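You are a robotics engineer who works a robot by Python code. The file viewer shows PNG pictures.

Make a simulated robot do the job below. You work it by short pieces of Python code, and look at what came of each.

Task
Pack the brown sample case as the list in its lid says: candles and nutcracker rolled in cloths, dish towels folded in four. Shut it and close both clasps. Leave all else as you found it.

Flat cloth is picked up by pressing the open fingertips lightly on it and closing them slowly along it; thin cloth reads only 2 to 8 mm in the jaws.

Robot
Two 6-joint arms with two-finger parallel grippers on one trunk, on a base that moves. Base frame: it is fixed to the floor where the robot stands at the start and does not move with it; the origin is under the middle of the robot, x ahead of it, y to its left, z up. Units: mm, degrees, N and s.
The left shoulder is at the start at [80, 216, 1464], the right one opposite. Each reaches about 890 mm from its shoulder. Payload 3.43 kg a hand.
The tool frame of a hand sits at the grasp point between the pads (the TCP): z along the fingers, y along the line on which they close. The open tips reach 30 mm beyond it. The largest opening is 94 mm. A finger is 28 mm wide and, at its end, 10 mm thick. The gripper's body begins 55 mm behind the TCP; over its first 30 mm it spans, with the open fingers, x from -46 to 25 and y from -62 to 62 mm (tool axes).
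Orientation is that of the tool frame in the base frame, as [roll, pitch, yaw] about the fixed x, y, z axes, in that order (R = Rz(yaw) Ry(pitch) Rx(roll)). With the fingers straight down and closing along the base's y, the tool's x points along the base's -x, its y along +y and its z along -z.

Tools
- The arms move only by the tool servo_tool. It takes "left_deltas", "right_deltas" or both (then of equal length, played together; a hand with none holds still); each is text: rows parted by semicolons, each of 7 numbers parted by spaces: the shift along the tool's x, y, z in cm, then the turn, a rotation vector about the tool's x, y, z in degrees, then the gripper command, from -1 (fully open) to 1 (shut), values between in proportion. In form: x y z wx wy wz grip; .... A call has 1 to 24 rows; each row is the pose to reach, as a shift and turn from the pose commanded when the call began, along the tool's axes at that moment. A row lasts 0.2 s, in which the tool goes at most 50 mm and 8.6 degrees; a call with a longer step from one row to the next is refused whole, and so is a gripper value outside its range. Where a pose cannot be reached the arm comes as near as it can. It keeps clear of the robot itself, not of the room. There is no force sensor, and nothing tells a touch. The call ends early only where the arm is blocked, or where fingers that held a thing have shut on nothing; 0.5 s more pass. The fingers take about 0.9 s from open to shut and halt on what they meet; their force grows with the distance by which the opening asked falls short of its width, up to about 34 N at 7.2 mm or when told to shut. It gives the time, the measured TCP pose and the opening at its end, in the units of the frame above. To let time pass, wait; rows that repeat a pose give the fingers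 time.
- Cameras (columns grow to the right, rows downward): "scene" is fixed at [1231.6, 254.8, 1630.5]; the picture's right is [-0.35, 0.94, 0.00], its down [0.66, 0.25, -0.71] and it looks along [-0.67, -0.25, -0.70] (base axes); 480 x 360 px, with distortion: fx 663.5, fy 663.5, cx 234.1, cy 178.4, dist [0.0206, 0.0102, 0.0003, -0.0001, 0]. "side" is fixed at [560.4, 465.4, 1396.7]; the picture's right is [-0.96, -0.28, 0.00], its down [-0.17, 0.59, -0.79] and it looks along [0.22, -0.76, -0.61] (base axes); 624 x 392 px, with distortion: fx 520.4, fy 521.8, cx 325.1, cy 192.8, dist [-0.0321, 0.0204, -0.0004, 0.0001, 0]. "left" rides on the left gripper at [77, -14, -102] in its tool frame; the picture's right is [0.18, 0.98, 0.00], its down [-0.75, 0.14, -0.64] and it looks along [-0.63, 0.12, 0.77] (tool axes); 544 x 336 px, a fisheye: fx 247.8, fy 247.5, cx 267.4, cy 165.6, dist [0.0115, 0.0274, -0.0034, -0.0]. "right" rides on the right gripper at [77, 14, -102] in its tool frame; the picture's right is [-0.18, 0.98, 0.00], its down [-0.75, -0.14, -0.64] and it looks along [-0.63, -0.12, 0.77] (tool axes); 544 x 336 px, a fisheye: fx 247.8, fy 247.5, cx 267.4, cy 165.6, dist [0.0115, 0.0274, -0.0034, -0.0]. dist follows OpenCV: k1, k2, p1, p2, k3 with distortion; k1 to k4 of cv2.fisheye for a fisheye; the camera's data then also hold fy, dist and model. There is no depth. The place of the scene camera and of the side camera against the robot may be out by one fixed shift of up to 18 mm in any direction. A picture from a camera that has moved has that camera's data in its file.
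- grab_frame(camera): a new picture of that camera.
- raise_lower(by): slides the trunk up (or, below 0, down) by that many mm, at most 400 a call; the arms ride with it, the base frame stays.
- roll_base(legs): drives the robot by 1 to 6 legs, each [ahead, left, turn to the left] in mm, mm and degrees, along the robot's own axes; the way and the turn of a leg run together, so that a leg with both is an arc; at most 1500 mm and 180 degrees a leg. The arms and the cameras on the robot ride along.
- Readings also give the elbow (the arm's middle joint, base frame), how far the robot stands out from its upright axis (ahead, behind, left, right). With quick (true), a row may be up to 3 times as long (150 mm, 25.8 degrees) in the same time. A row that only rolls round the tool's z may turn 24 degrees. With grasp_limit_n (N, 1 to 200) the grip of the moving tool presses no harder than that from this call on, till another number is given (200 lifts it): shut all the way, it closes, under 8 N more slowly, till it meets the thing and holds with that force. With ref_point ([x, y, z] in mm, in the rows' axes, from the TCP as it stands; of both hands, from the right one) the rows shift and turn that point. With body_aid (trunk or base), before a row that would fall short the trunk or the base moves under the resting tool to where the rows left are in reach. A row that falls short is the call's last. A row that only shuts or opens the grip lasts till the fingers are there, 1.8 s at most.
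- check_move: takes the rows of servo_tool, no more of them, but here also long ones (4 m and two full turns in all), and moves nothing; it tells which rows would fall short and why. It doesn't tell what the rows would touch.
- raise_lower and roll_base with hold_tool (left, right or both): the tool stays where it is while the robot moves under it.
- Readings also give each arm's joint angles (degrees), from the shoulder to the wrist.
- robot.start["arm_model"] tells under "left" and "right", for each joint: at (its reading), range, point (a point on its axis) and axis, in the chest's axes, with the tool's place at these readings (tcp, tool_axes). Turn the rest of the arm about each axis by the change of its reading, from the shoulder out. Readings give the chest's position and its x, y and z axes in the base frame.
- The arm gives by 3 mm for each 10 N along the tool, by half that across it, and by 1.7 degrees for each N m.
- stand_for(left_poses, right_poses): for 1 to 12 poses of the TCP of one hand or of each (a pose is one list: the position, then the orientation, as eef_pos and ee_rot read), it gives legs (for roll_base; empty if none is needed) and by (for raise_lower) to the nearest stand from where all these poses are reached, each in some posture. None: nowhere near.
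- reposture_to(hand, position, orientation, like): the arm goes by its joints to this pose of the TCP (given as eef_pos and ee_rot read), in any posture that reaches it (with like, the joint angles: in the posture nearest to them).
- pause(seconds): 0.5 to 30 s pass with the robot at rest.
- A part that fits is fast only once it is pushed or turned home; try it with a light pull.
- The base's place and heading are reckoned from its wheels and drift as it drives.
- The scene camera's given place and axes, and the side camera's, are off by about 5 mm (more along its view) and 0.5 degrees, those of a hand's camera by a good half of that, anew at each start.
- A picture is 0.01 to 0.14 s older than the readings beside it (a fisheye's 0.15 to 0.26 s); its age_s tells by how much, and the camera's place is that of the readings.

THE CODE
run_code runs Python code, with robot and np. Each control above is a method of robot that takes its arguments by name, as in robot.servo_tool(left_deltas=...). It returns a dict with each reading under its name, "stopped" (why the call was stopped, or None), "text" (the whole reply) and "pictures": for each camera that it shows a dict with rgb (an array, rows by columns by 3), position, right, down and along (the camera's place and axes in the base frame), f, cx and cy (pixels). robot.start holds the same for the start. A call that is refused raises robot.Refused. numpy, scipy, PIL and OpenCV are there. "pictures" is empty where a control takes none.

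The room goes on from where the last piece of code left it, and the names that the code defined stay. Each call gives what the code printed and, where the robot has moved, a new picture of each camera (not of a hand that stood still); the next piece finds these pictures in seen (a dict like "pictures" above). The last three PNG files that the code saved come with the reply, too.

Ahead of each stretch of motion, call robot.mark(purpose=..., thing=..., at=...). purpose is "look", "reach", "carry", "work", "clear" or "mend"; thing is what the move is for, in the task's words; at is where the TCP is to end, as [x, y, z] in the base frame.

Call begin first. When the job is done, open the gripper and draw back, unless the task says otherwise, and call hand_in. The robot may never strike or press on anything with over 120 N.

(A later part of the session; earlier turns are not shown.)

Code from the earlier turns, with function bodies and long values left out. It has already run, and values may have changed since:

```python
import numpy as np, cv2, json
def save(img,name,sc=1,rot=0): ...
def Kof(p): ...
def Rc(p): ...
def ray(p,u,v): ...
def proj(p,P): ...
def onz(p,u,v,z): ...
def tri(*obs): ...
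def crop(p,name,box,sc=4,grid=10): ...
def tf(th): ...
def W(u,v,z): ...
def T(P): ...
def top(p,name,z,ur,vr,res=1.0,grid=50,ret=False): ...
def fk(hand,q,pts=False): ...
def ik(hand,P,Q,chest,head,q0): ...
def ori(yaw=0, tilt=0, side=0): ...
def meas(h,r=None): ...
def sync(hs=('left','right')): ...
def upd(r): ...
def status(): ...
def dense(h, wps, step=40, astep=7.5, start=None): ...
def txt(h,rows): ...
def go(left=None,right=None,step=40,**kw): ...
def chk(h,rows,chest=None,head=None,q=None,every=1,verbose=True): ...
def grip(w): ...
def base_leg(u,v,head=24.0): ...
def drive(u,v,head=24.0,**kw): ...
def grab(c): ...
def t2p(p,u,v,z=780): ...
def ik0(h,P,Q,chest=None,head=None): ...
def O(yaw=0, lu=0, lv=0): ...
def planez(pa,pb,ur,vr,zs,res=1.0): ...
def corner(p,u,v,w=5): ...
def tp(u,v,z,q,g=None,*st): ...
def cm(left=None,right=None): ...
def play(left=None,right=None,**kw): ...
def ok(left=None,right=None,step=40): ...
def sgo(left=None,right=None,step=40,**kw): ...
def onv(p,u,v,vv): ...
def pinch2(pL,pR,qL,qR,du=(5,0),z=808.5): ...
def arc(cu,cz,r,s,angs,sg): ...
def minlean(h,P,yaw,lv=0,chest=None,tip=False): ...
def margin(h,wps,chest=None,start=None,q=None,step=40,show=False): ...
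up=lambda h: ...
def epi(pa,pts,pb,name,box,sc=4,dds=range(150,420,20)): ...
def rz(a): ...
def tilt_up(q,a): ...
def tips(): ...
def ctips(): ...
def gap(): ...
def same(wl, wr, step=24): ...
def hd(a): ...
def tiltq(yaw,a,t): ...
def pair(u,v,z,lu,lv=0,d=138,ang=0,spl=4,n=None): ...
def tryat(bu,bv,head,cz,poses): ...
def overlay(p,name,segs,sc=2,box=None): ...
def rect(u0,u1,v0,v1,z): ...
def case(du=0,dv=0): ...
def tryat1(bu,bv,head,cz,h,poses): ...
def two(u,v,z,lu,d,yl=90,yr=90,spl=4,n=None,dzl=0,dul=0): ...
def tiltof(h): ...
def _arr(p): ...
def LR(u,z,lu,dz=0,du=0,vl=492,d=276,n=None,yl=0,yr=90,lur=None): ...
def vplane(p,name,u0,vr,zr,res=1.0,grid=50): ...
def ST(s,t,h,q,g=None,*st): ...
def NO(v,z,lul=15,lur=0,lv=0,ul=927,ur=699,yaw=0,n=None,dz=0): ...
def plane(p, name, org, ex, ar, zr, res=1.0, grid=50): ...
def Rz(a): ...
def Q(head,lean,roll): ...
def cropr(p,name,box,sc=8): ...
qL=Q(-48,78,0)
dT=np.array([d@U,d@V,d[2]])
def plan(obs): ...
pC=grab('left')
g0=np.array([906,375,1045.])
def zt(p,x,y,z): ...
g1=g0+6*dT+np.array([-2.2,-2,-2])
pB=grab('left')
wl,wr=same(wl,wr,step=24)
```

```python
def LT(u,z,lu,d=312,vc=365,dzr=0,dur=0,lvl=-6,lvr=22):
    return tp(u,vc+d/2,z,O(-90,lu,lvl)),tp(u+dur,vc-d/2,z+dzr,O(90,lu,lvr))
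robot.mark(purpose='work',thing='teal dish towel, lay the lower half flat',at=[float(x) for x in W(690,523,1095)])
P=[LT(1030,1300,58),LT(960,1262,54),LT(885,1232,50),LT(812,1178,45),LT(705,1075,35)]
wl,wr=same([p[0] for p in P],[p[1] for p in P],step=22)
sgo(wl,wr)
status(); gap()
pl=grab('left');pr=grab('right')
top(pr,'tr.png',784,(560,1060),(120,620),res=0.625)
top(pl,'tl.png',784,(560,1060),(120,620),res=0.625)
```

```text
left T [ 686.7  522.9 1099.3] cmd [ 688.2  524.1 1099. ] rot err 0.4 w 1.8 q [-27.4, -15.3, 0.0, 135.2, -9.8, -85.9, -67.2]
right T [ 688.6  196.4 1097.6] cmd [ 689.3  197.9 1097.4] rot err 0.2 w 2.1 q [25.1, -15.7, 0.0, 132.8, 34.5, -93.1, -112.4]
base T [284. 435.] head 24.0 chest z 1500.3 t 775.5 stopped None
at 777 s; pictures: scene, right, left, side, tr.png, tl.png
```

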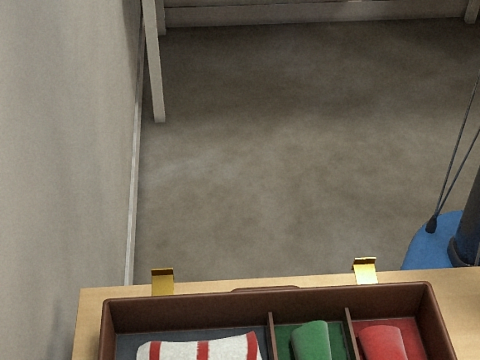

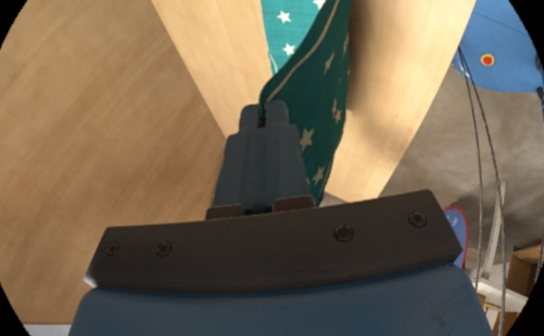

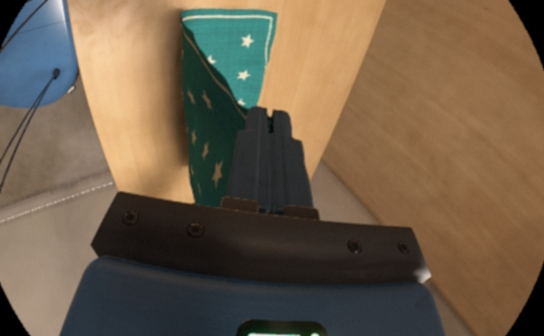

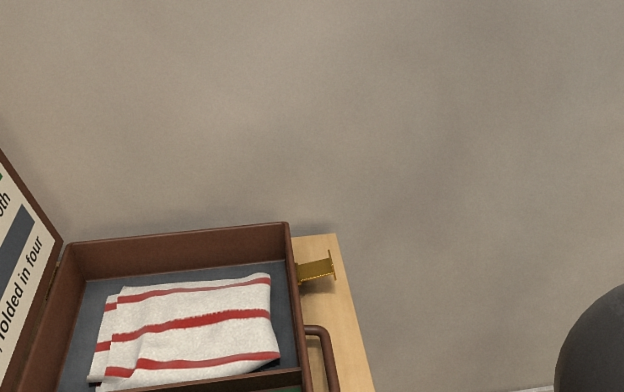

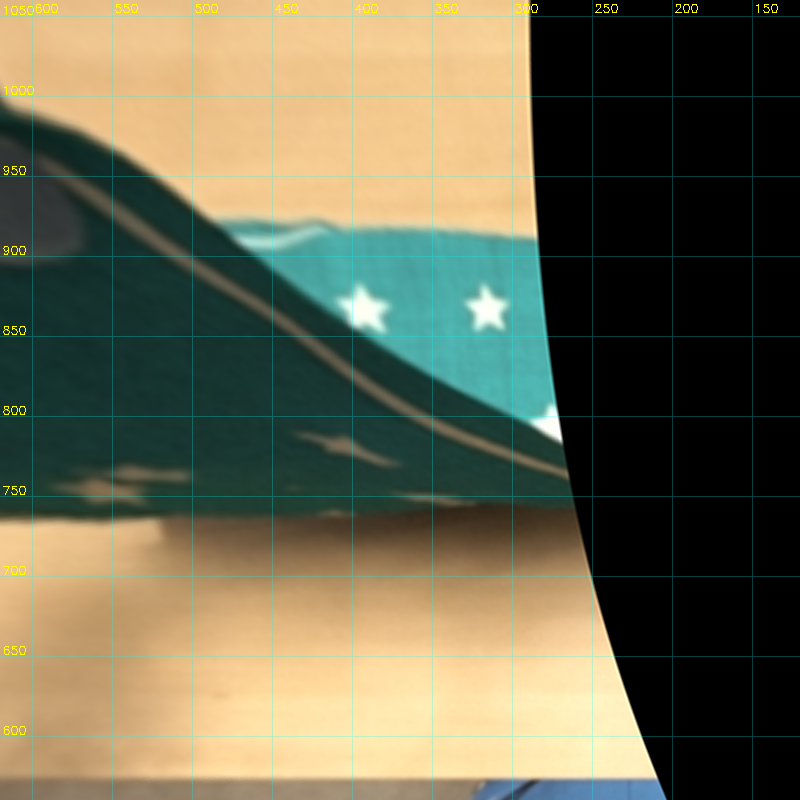

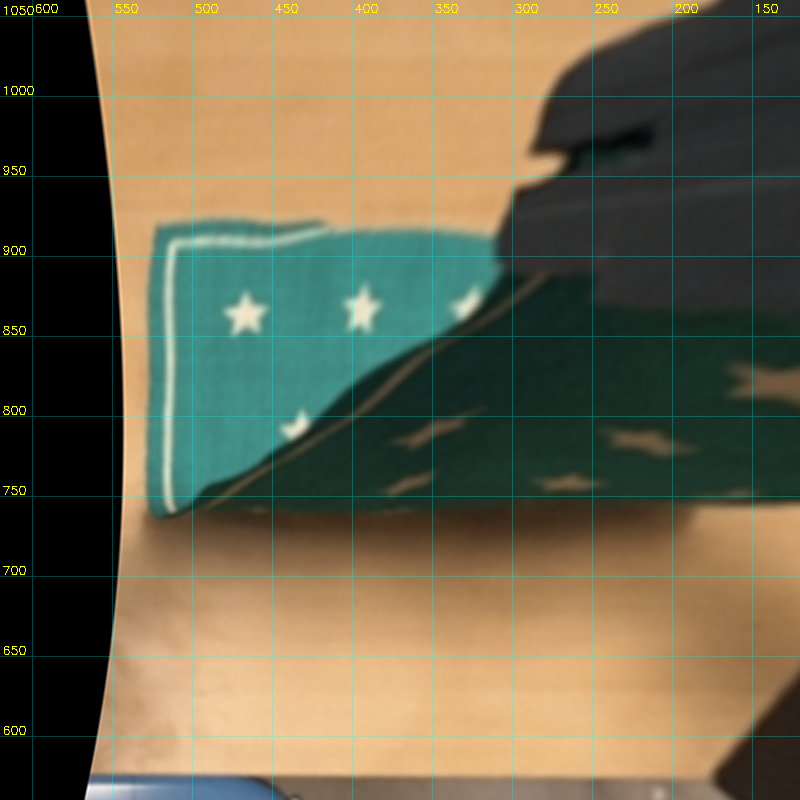

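```python
robot.mark(purpose='mend',thing='teal dish towel, shake out the tucked hem',at=[float(x) for x in W(520,523,1310)])
P=[LT(775,1190,48),LT(815,1295,60)]
wl,wr=same([p[0] for p in P],[p[1] for p in P],step=30)
sgo(wl,wr)
drive(12,435)
status(); print(tips())
pl=grab('left');pr=grab('right')
```

```text
left T [ 520.7  522.7 1308.1] cmd [ 520.7  522.7 1308.1] rot err 0.0 w 1.8 q [-23.4, 8.9, 0.0, 143.7, -14.0, -93.5, -79.5]
right T [ 523.5  196.2 1306.8] cmd [ 523.5  196.2 1306.8] rot err 0.0 w 2.1 q [21.2, 8.5, 0.0, 141.6, 39.7, -95.5, -98.9]
base T [ 12.9 435.5] head 24.1 chest z 1500.2 t 781.7 stopped None
[array([ 546.03454872,  519.59916304, 1293.27738482]), array([ 547.09299515,  207.32945268, 1293.02222159])]
at 784 s; pictures: scene, right, left, side
```

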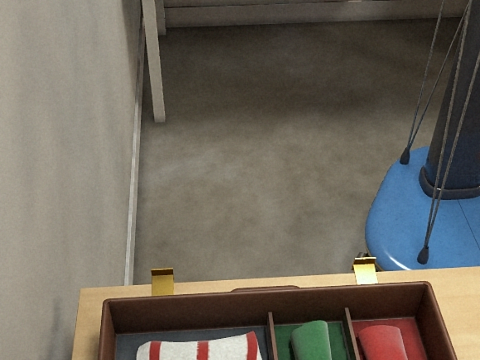

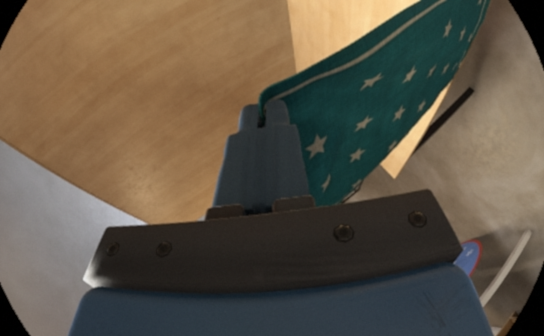

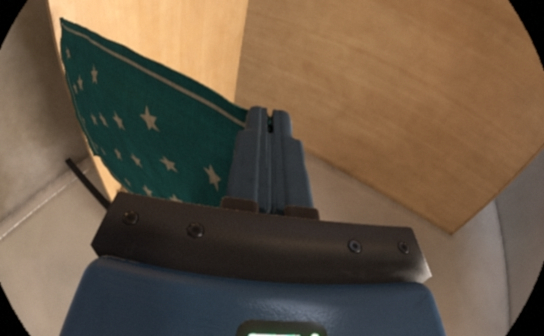

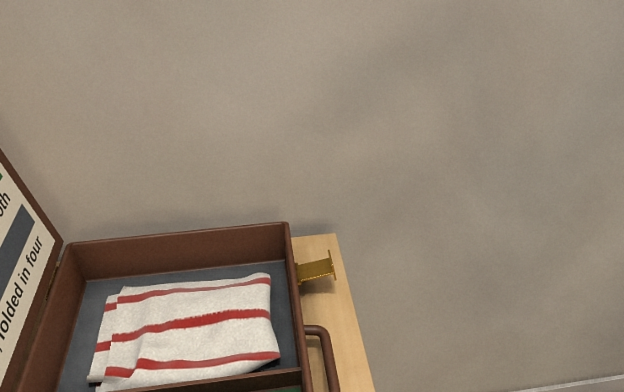

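```python
pl=grab('left');pr=grab('right')
top(pl,'tl.png',815,(450,700),(150,600),res=0.5)
top(pr,'tr.png',815,(450,700),(150,600),res=0.5)
```

```text
at 786 s; pictures: tl.png, tr.png
```

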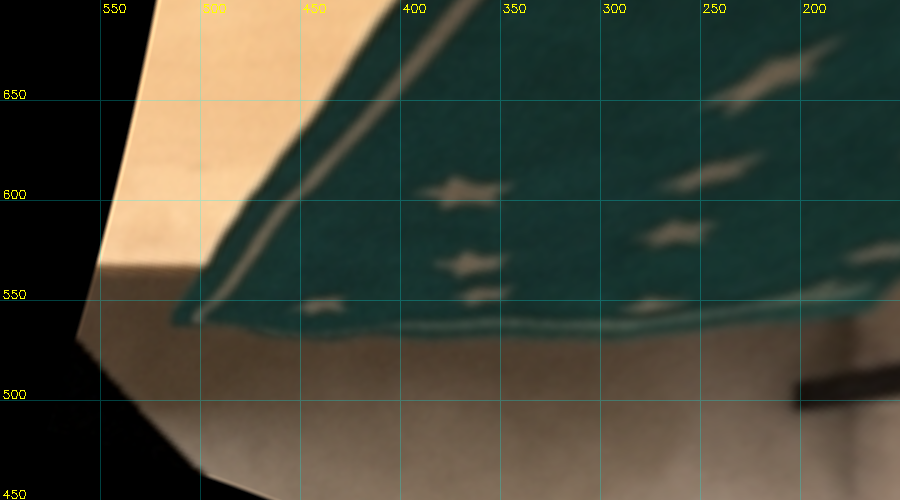

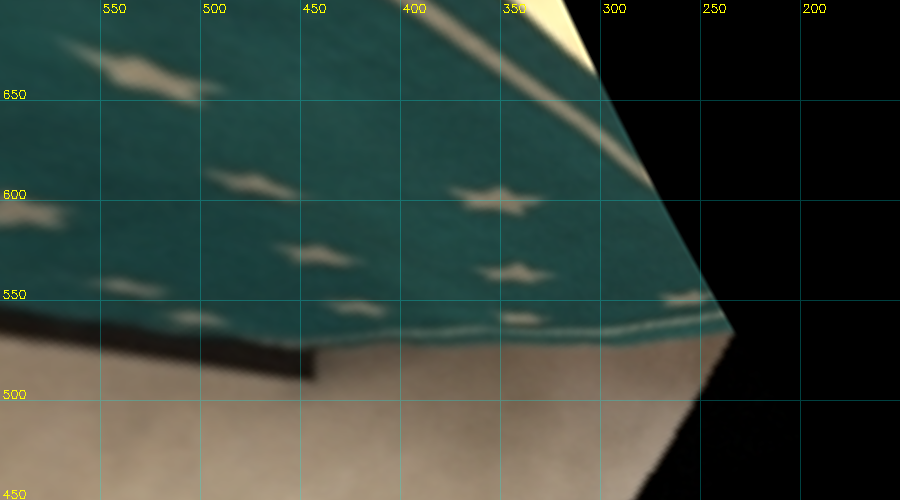

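```python
robot.mark(purpose='work',thing='teal dish towel, lay the lower half flat',at=[float(x) for x in W(850,523,1075)])
P=[LT(545,1170,48,lvr=16),LT(575,1052,35,lvr=12)]
wl,wr=same([p[0] for p in P],[p[1] for p in P],step=32)
sgo(wl,wr)
drive(300,435)
status(); print(tips())
pl=grab('left');pr=grab('right')
top(pr,'tr.png',784,(540,1040),(120,620),res=0.625)
top(pl,'tl.png',784,(540,1040),(120,620),res=0.625)
```

```text
left T [ 841.   525.4 1078.2] cmd [ 841.   525.4 1078.2] rot err 0.0 w 1.8 q [-17.3, 3.9, 0.0, 111.8, -4.0, -80.4, -75.6]
right T [ 841.9  204.2 1077.5] cmd [ 841.9  204.2 1077.5] rot err 0.0 w 2.1 q [10.1, 2.0, 0.0, 113.3, 17.6, -82.7, -100.5]
base T [293.1 437. ] head 24.4 chest z 1500.3 t 791.9 stopped None
[array([ 857.88569909,  522.42751948, 1054.17876784]), array([ 858.54713782,  210.31971273, 1053.89311111])]
at 794 s; pictures: scene, right, left, side, tr.png, tl.png
```

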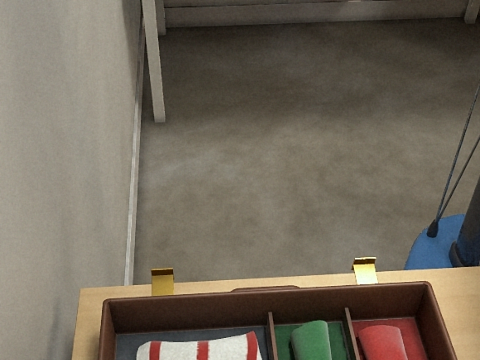

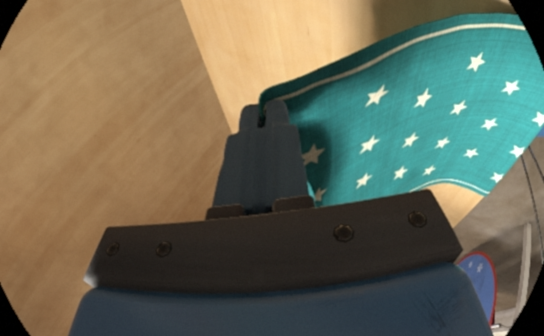

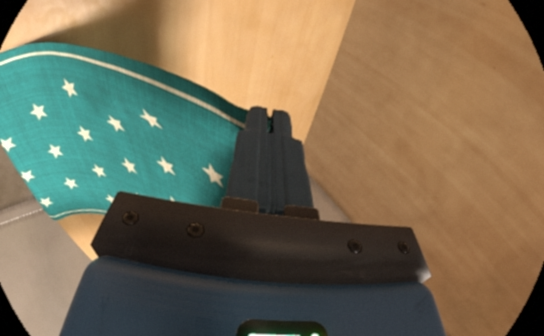

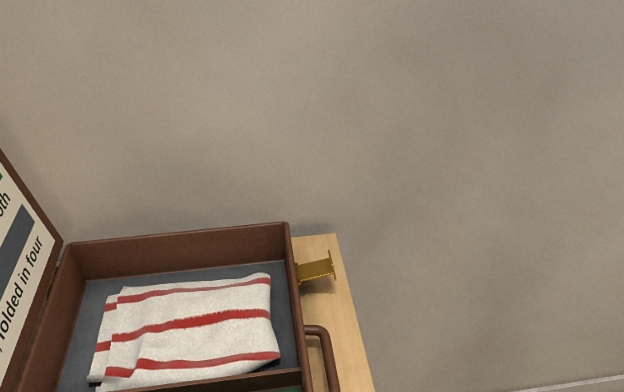

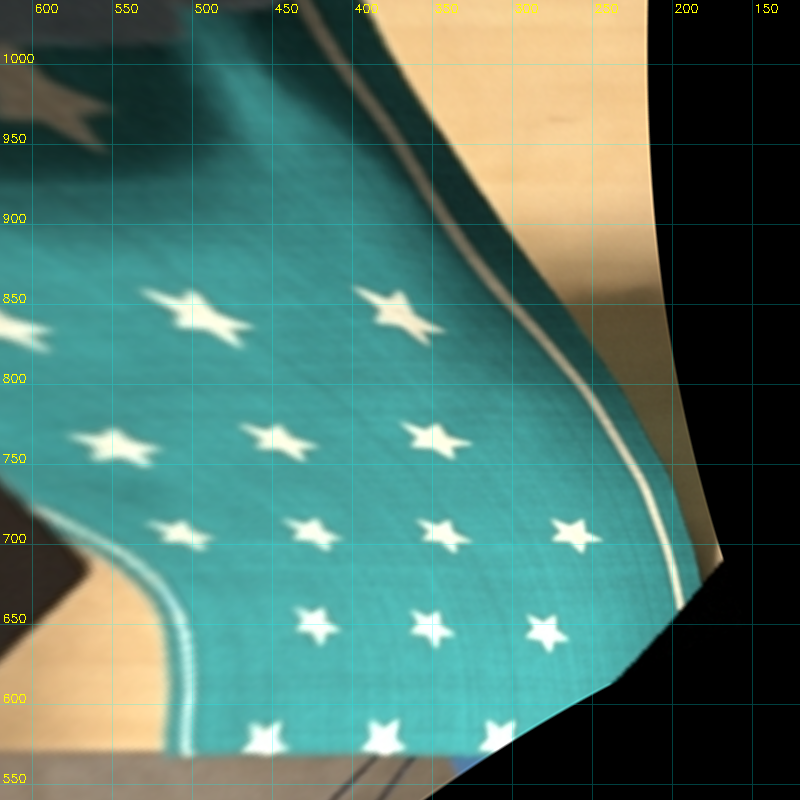

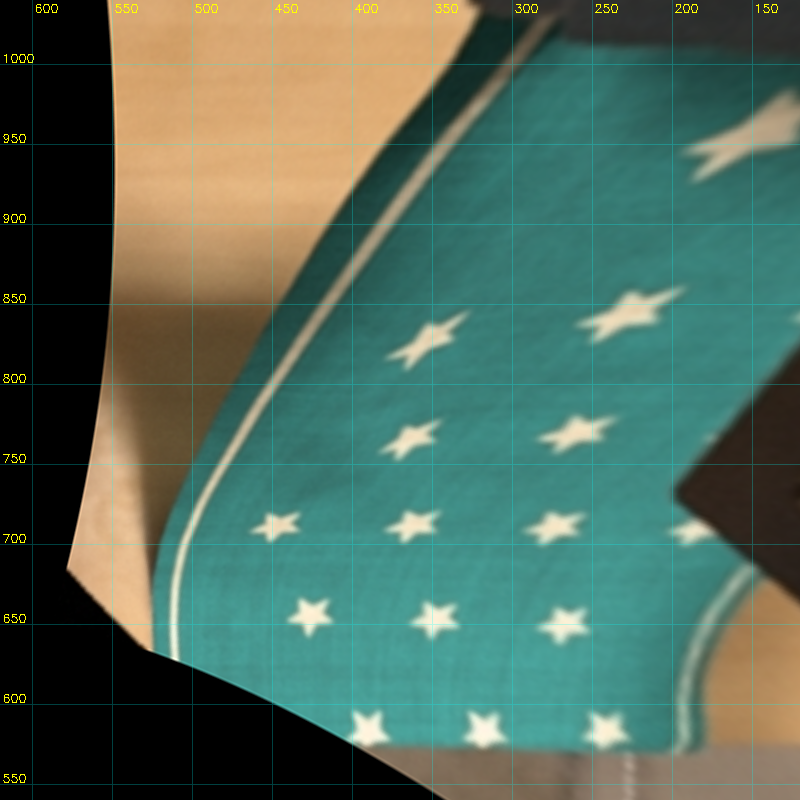

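```python
P=[LT(915,1035,36,vc=366,lvr=10),LT(945,1008,36,vc=366,lvr=8)]
wl,wr=same([p[0] for p in P],[p[1] for p in P],step=22)
sgo(wl,wr)
status(); print(tips())
pl=grab('left');pr=grab('right')
top(pr,'tr.png',784,(540,1040),(120,620),res=0.625)
top(pl,'tl.png',784,(540,1040),(120,620),res=0.625)
```

```text
left T [ 926.7  524.5 1031.6] cmd [ 927.8  525.1 1031.7] rot err 0.2 w 1.8 q [-14.3, 14.5, 0.0, 89.0, -2.6, -67.0, -77.8]
right T [ 926.5  205.8 1032.1] cmd [ 927.8  205.9 1031.6] rot err 0.1 w 2.1 q [6.2, 12.4, 0.0, 91.9, 12.1, -69.4, -99.0]
base T [292.6 437. ] head 24.4 chest z 1500.3 t 796.0 stopped None
[array([ 943.97711073,  521.53000346, 1007.90506141]), array([ 943.68157035,  209.79468648, 1008.47328267])]
at 797 s; pictures: scene, right, left, side, tr.png, tl.png
```

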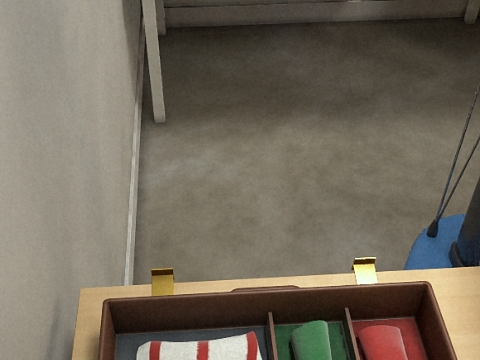

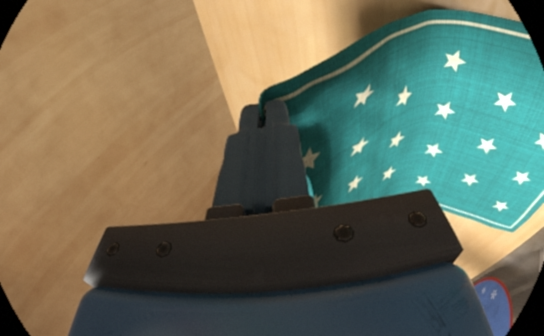

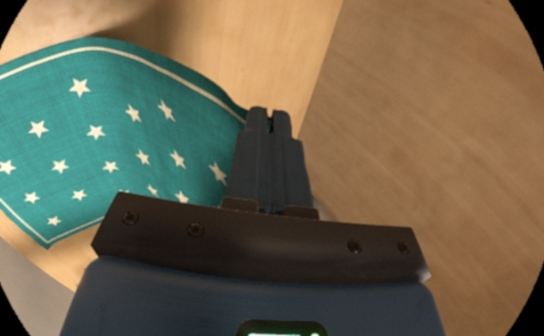

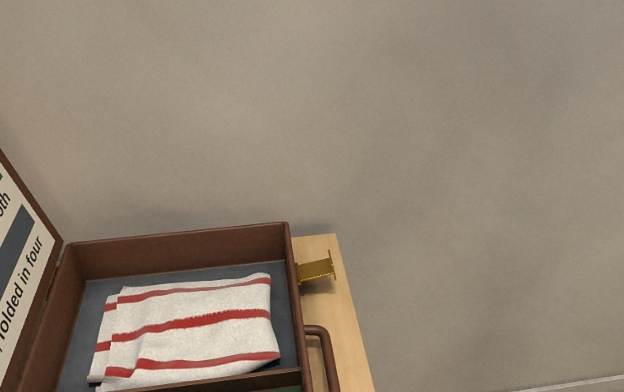

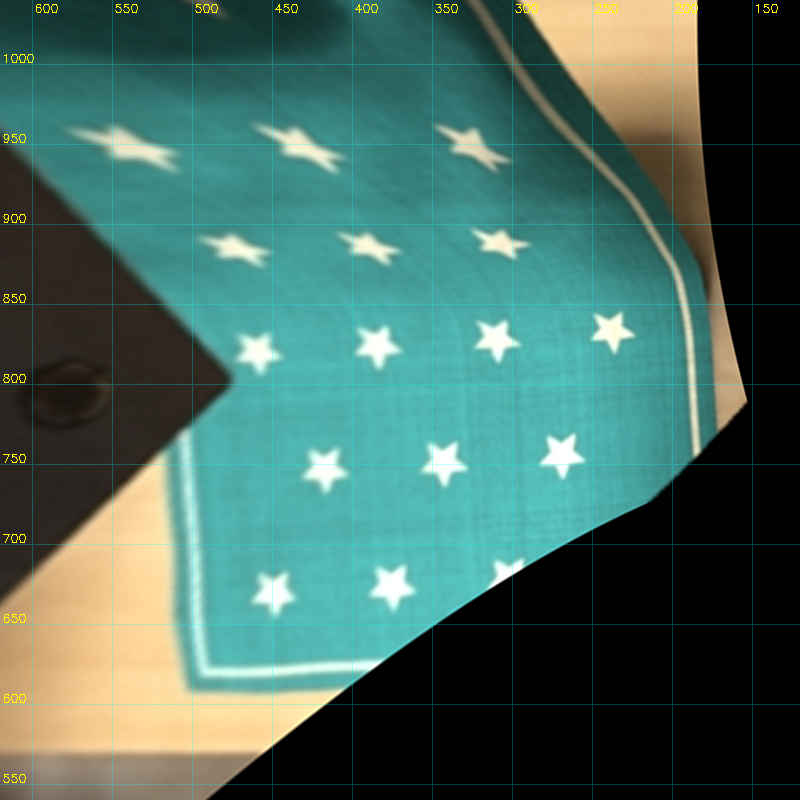

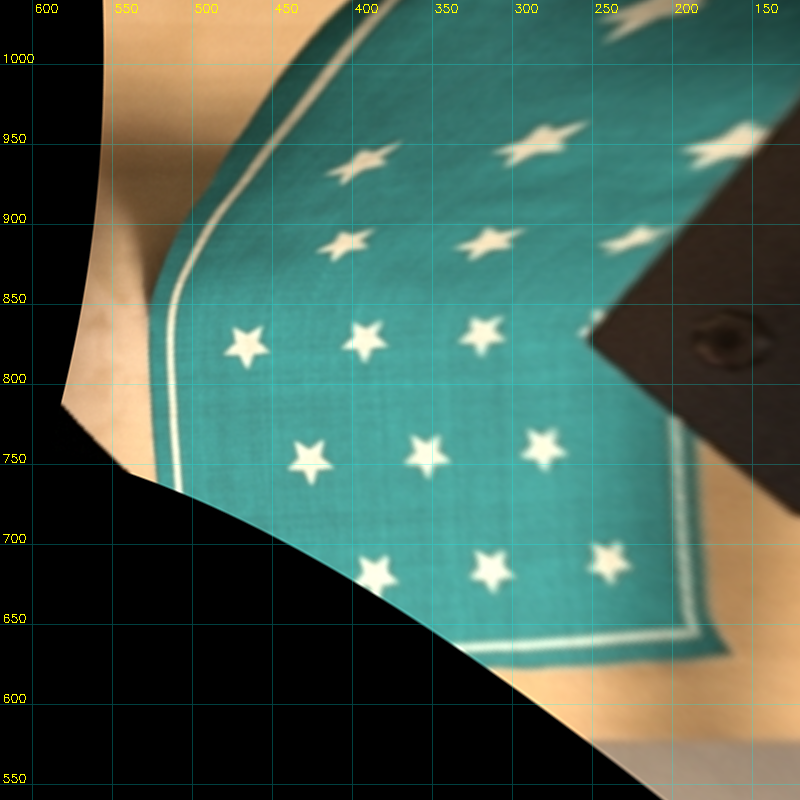

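```python
A0=np.array([627,171.]); a0=3.3; e1=hd(a0)[:2]; e2=hd(90+a0)[:2]
robot.mark(purpose='work',thing='teal dish towel, first fold',at=[float(x) for x in W(645,503,825)])
path=[(272,214,34),(205,178,30),(142,128,28),(92,75,28),(60,30,28)]
wl=[ST(s,330,h,Rz(a0)@O(-90,lu,-4)) for s,h,lu in path]
wr=[ST(s-5,19,h+3,Rz(a0)@O(90,lu,10)) for s,h,lu in path]
wl,wr=same(wl,wr,step=22)
sgo(wl,wr)
status(); gap()
pl=grab('left');pr=grab('right')
top(pr,'tr.png',785,(540,940),(120,520),res=0.5)
top(pl,'tl.png',785,(540,940),(220,620),res=0.5)
```

```text
left T [651.8 505.4 840.7] cmd [654.  505.2 840. ] rot err 0.1 w 1.8 q [-37.9, -16.6, 0.0, 91.1, -18.9, -51.7, -41.3]
right T [665.6 186.8 843.1] cmd [667.5 187.2 842.7] rot err 0.2 w 2.1 q [21.4, -19.4, 0.0, 93.1, 25.2, -54.4, -128.2]
base T [292.6 437. ] head 24.4 chest z 1500.3 t 801.2 stopped None
at 801 s; pictures: scene, right, left, side, tr.png, tl.png
```

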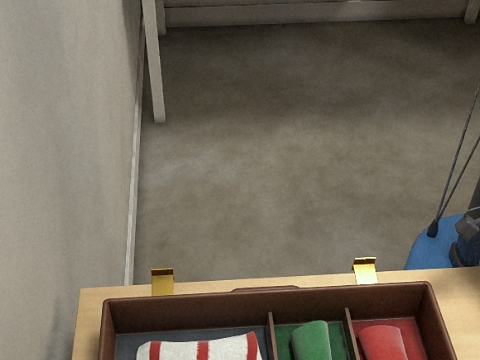

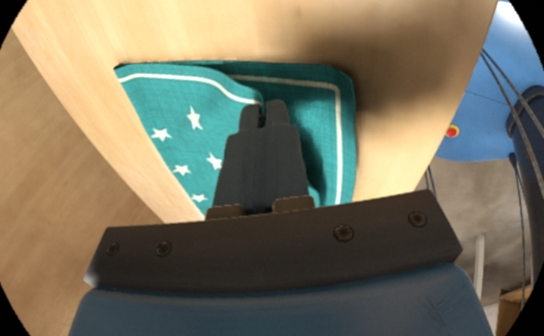

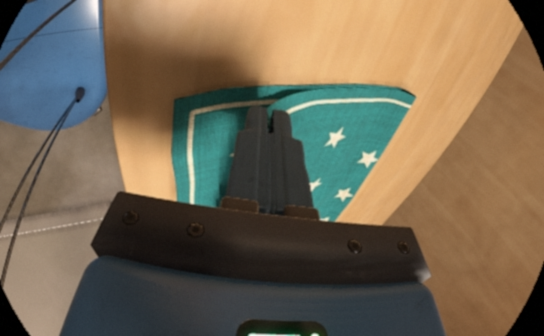

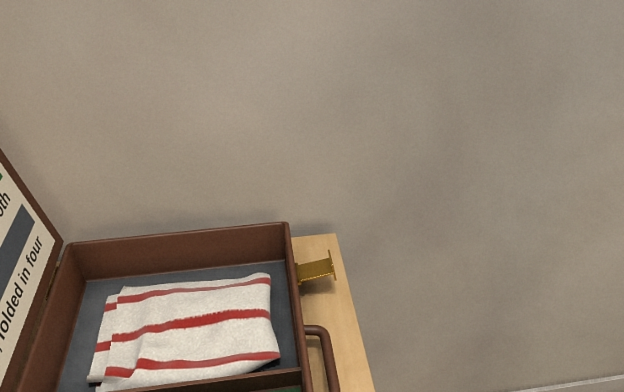

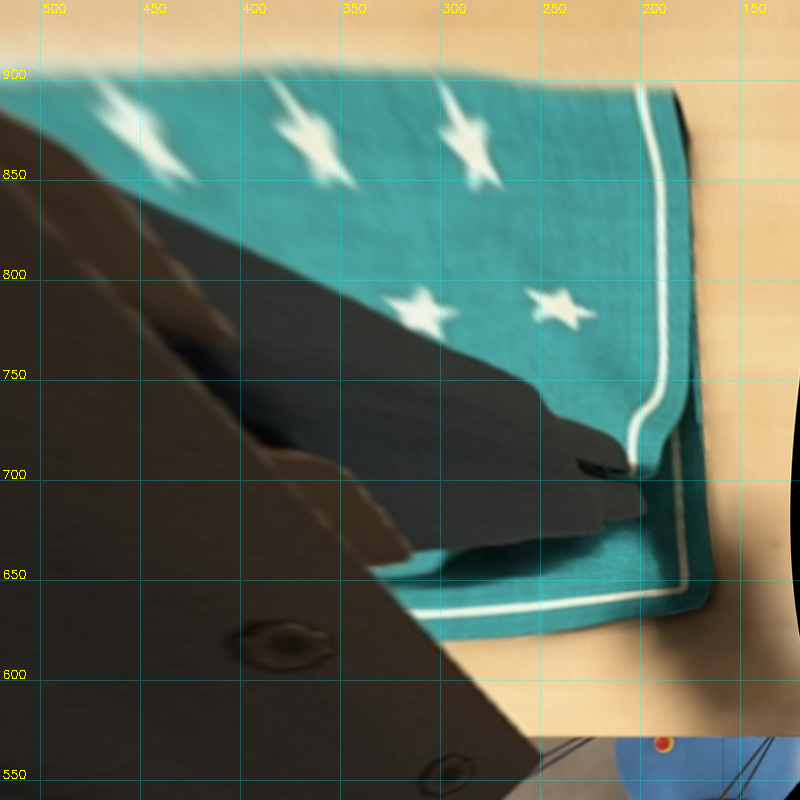

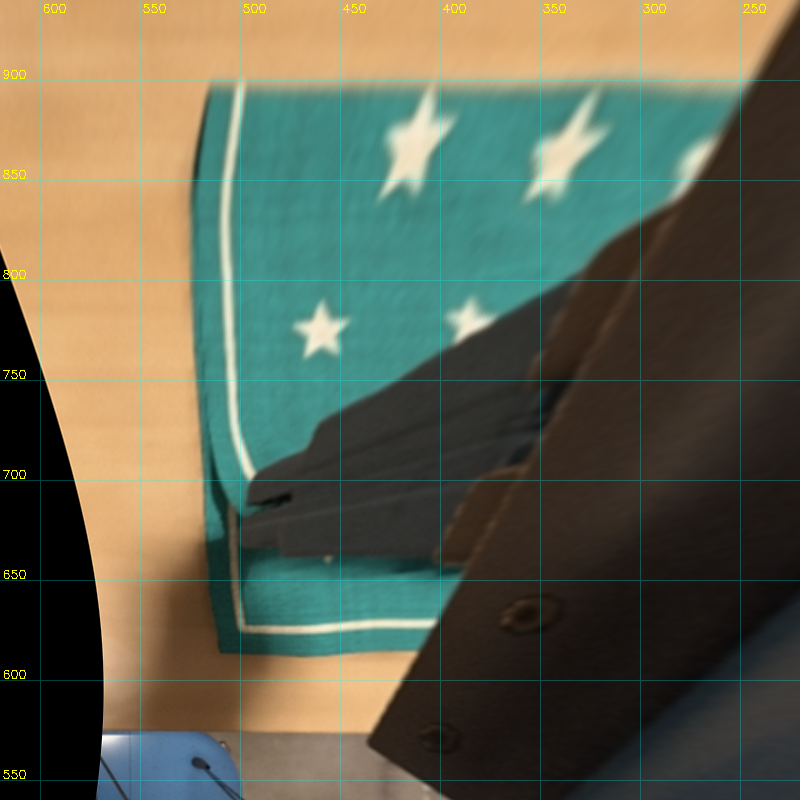

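```python
ql=Rz(a0)@O(-90,30,-4); qr=Rz(a0)@O(90,30,10)
wl=[ST(52,330,11,ql,1.0,-2),ST(51,330,11,ql,grip(24),-3),ST(36,330,45,ql,grip(40),-2),ST(60,300,110,Rz(a0)@O(-65,20,0),grip(50),-4),tp(865,354,930,O(3.3,4),grip(50),-9)]
wr=[ST(46,19,12,qr,1.0,-2),ST(45,19,12,qr,grip(24),-3),ST(30,19,45,qr,grip(40),-2),ST(22,50,110,Rz(a0)@O(65,20,5),grip(50),-4),tp(640,340,930,O(3.3,4),grip(54),-9)]
robot.mark(purpose='reach',thing='teal dish towel, both ends of its centre line',at=[float(x) for x in W(865,354,960)])
sgo(wl,wr)
status()
pl=grab('left');pr=grab('right')
top(pr,'tr.png',785,(540,940),(140,540),res=0.5)
top(pl,'tl.png',785,(540,940),(140,540),res=0.5)
```

```text
20 rows; right hand would fall short: row 7, 8 (row 7: the arm would meet the robot's body; short by 20.0 mm and 0.0 degrees; another posture of the arm reaches the last pose; with body_aid the robot looks for a place from which the rows are in reach)
Traceback (most recent call last):
  File "code246", line 6, in <module>
    sgo(wl,wr)
    ~~~^^^^^^^
  File "code30", line 25, in sgo
    if not ok(left,right,step): raise RuntimeError('not in reach; nothing moved')
                                ^^^^^^^^^^^^^^^^^^^^^^^^^^^^^^^^^^^^^^^^^^^^^^^^^
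RuntimeError: not in reach; nothing moved
at 801 s; pictures: scene, side
```

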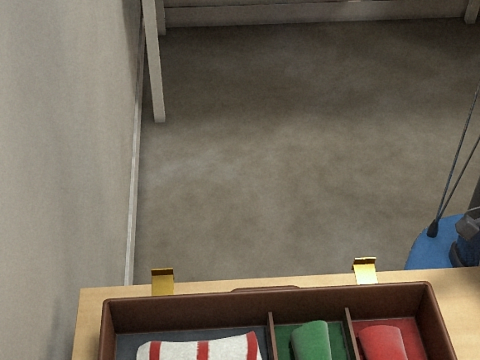

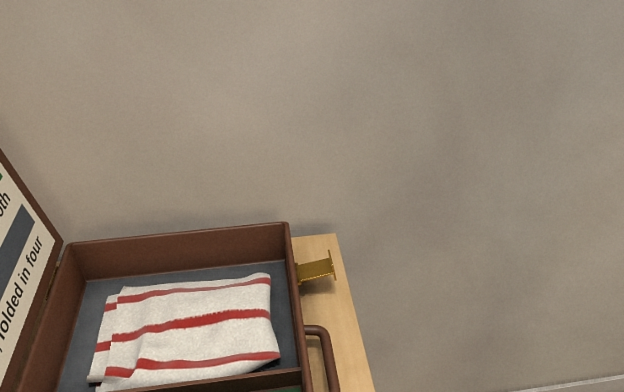

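```python
ql=Rz(a0)@O(-90,26,-4); qr=Rz(a0)@O(90,22,10)
wl=[ST(52,330,11,ql,1.0,-2),ST(51,330,11,ql,grip(24),-3),ST(38,330,45,ql,grip(40),-2),ST(60,300,110,Rz(a0)@O(-65,18,0),grip(50),-4),tp(865,354,930,O(3.3,4),grip(50),-9)]
wr=[ST(46,19,12,qr,1.0,-2),ST(45,19,12,qr,grip(24),-3),ST(34,19,45,Rz(a0)@O(90,17,10),grip(40),-2),ST(26,50,110,Rz(a0)@O(65,12,5),grip(50),-4),tp(640,340,930,O(3.3,4),grip(54),-9)]
sgo(wl,wr)
status()
pl=grab('left');pr=grab('right')
top(pr,'tr.png',785,(540,940),(140,540),res=0.5)
top(pl,'tl.png',785,(540,940),(140,540),res=0.5)
```

```text
left T [861.3 353.6 959.8] cmd [862.9 354.  959.4] rot err 0.2 w 50.7 q [-32.7, 36.4, 0.0, 48.4, -2.1, -81.2, 36.1]
right T [636.5 340.2 959.6] cmd [637.9 340.  959.4] rot err 0.2 w 53.1 q [-25.7, -13.4, 0.0, 114.6, -1.9, -97.3, 22.5]
base T [292.6 437. ] head 24.4 chest z 1500.3 t 806.7 stopped None
at 807 s; pictures: scene, right, left, side, tr.png, tl.png
```

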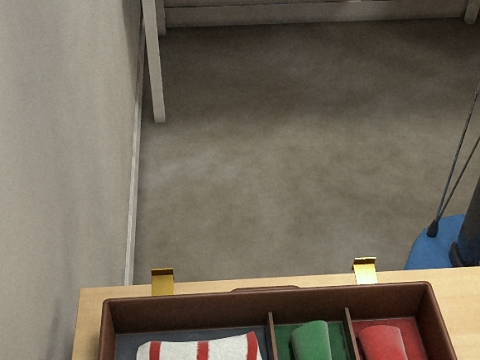

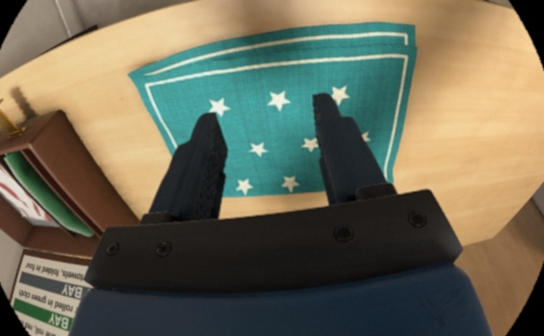

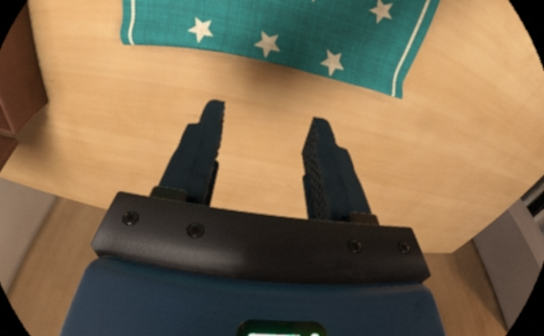

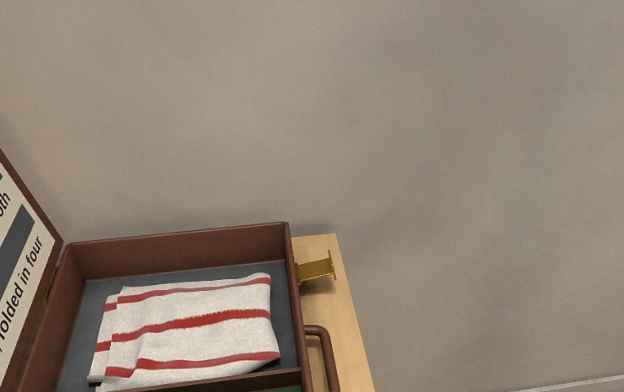

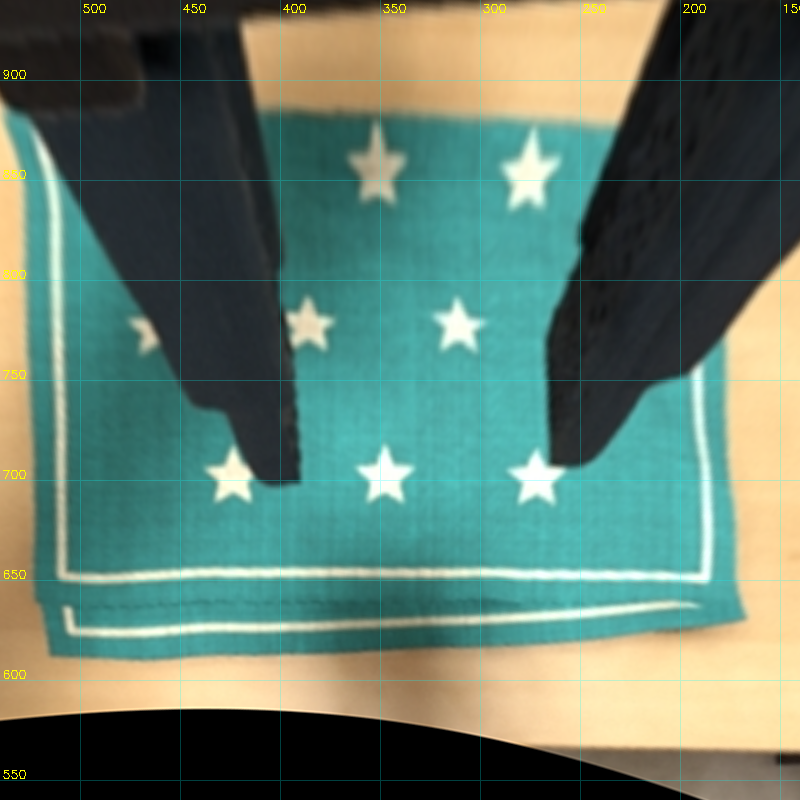

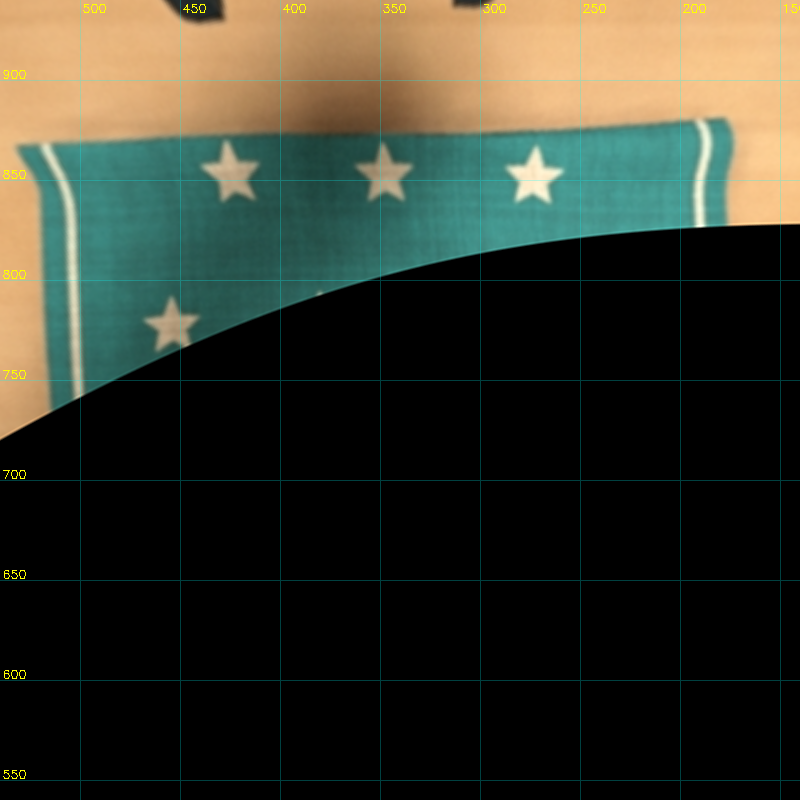

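```python
upd(robot.raise_lower(by=-115)); sync()
qn=O(2); qo=O(1.5)
sgo([tp(859,349,806,qo,grip(46),-2)],[tp(625,344,801,qn,grip(54),-2)])
status()
pl=grab('left');pr=grab('right')
top(pr,'tr.png',784,(540,740),(240,440),res=0.25,grid=20)
top(pl,'tl.png',792,(760,960),(250,450),res=0.25,grid=20)
```

```text
left T [859.  348.9 835.2] cmd [859.  349.  835.5] rot err 0.3 w 45.6 q [-32.6, 41.6, 0.0, 37.1, -0.2, -78.8, 33.8]
right T [624.4 343.7 830.8] cmd [625.  344.  830.5] rot err 0.3 w 53.1 q [-25.9, -12.6, 0.0, 111.4, 0.1, -99.1, 24.2]
base T [292.6 437. ] head 24.4 chest z 1385.4 t 809.7 stopped None
at 810 s; pictures: scene, right, left, side, tr.png, tl.png
```

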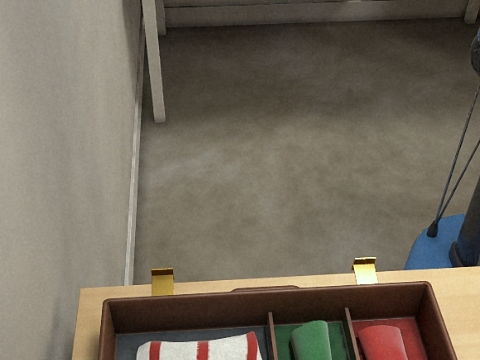

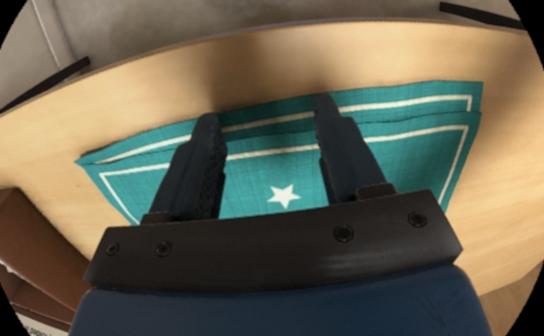

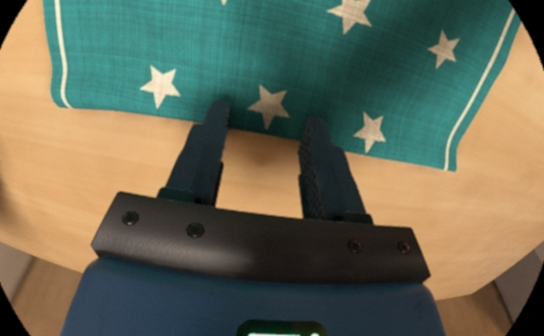

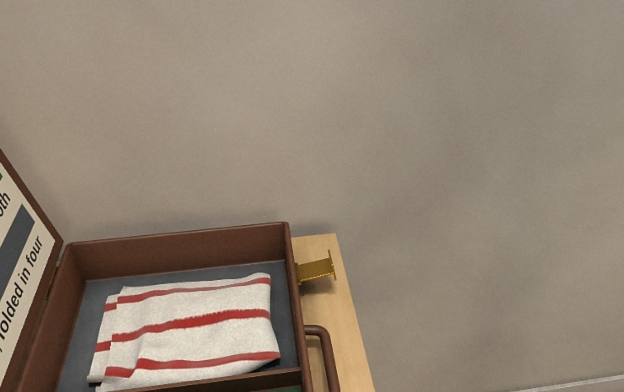

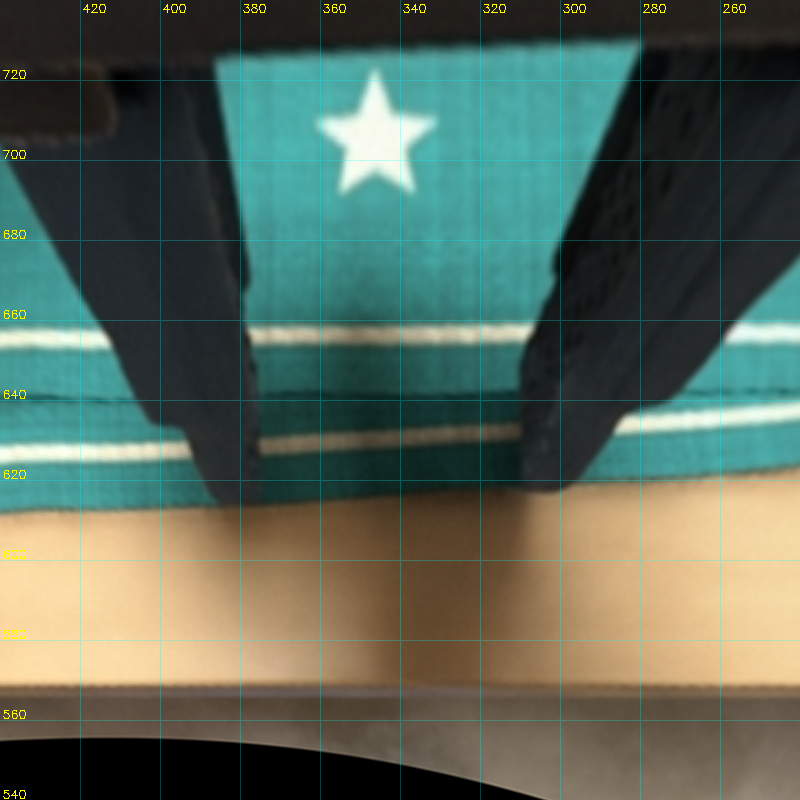

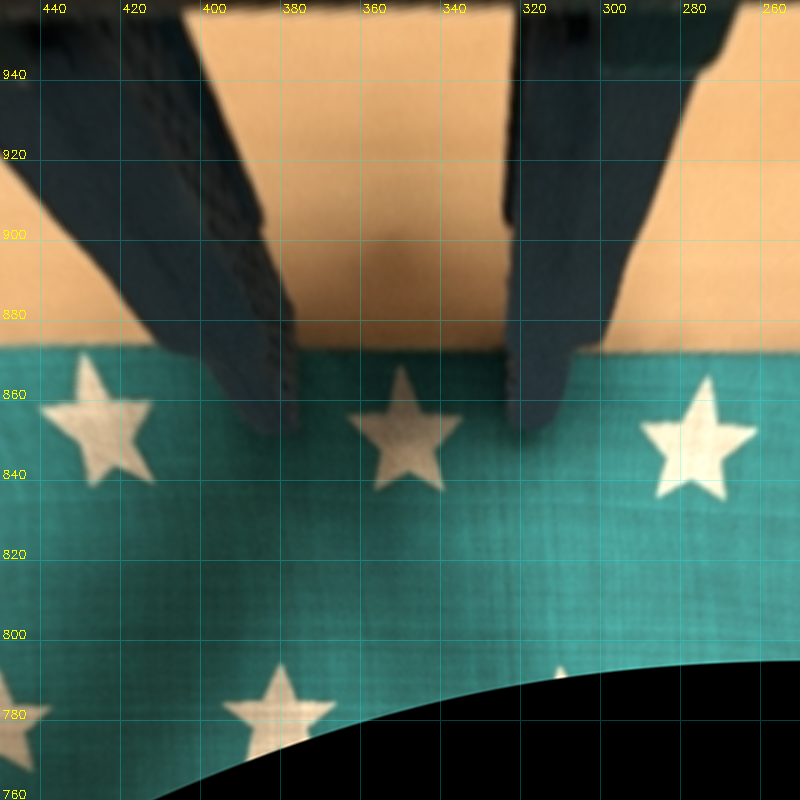

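```python
robot.mark(purpose='work',thing='teal dish towel, second fold: pinch the centre line',at=[float(x) for x in W(627,344,810)])
wl=[tp(860,349,790,qo,grip(46),-1),tp(860,349,780.0,qo,grip(46),-2),(None,None,grip(46),-1),(None,None,1.0,-10),(None,None,1.0,-2)]
wr=[tp(627,344,786,qn,grip(54),-1),tp(627,344,778.2,qn,grip(54),-2),(None,None,grip(54),-1),(None,None,1.0,-10),(None,None,1.0,-2)]
sgo(wl,wr)
status(); gap()
pl=grab('left');pr=grab('right')
crop(pr,'cr.png',(160,60,380,210),sc=4)
```

```text
left T [860.  347.9 812.6] cmd [860.  349.  809.5] rot err 0.1 w 2.2 q [-32.4, 47.4, 0.0, 21.1, 0.0, -68.7, 33.6]
right T [626.8 344.4 811.5] cmd [627.  344.  807.7] rot err 0.2 w 6.0 q [-26.0, -12.3, 0.0, 107.7, -0.2, -95.2, 24.3]
base T [292.6 437. ] head 24.4 chest z 1385.4 t 820.1 stopped None
at 820 s; pictures: scene, right, left, side, cr.png
```

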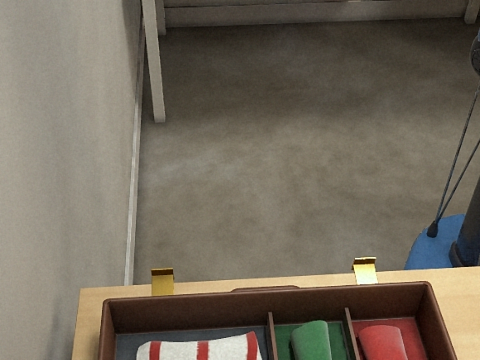

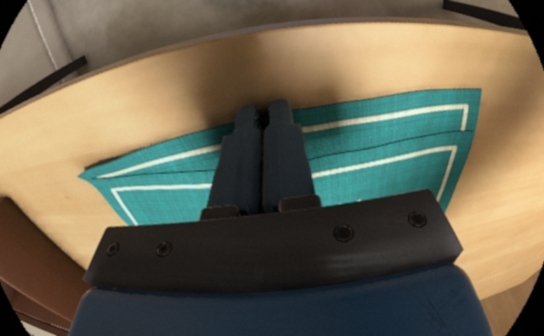

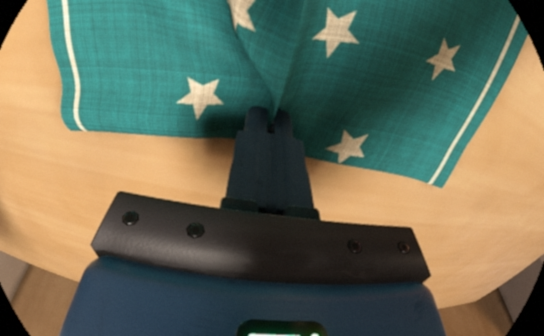

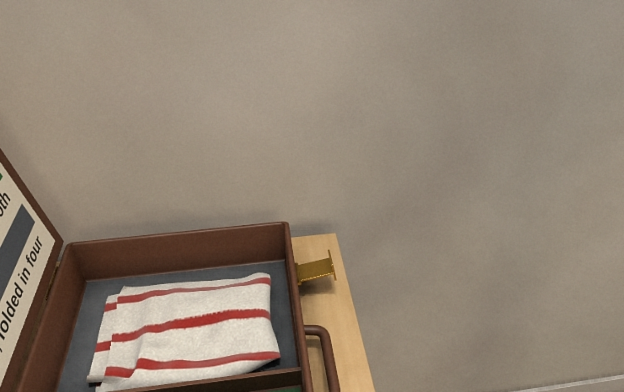

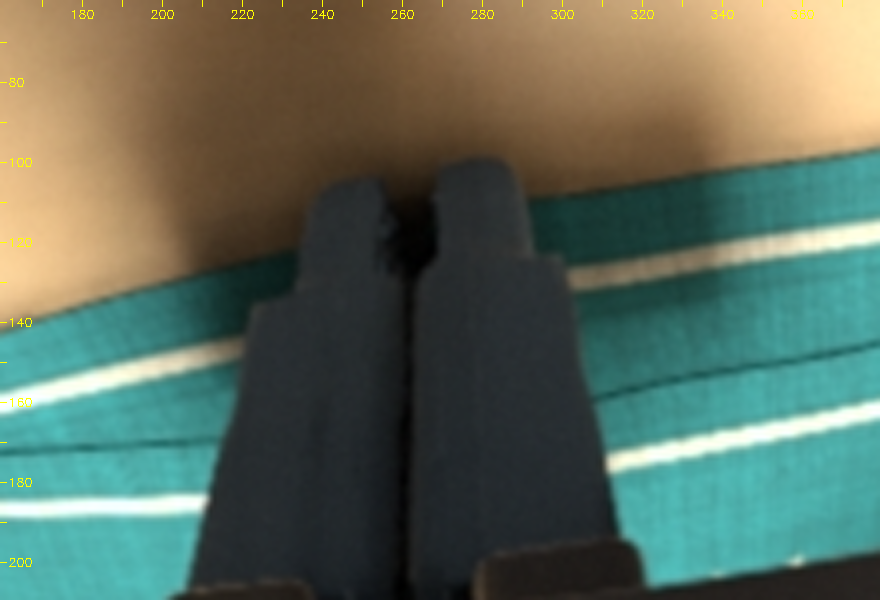

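```python
robot.mark(purpose='work',thing='teal dish towel, second fold: lift by the centre line',at=[float(x) for x in W(858,349,930)])
wl,wr=same([tp(859,349,815,qo,1.0),tp(860,349,900,O(1.5,8),1.0)],[tp(627,344,815,qn,1.0),tp(629,344,900,O(1.5,7),1.0)],step=16)
sgo(wl,wr)
status(); gap()
pl=grab('left');pr=grab('right')
```

```text
left T [855.7 349.  928.9] cmd [855.9 349.  929.2] rot err 0.2 w 2.2 q [-34.2, 32.7, 0.0, 69.7, -4.4, -95.7, 34.4]
right T [625.7 343.6 928.8] cmd [625.4 344.  929.3] rot err 0.4 w 2.2 q [-28.3, -12.9, 0.0, 129.4, -3.5, -110.7, 25.8]
base T [292.6 437. ] head 24.4 chest z 1385.4 t 822.4 stopped None
at 823 s; pictures: scene, right, left, side
```

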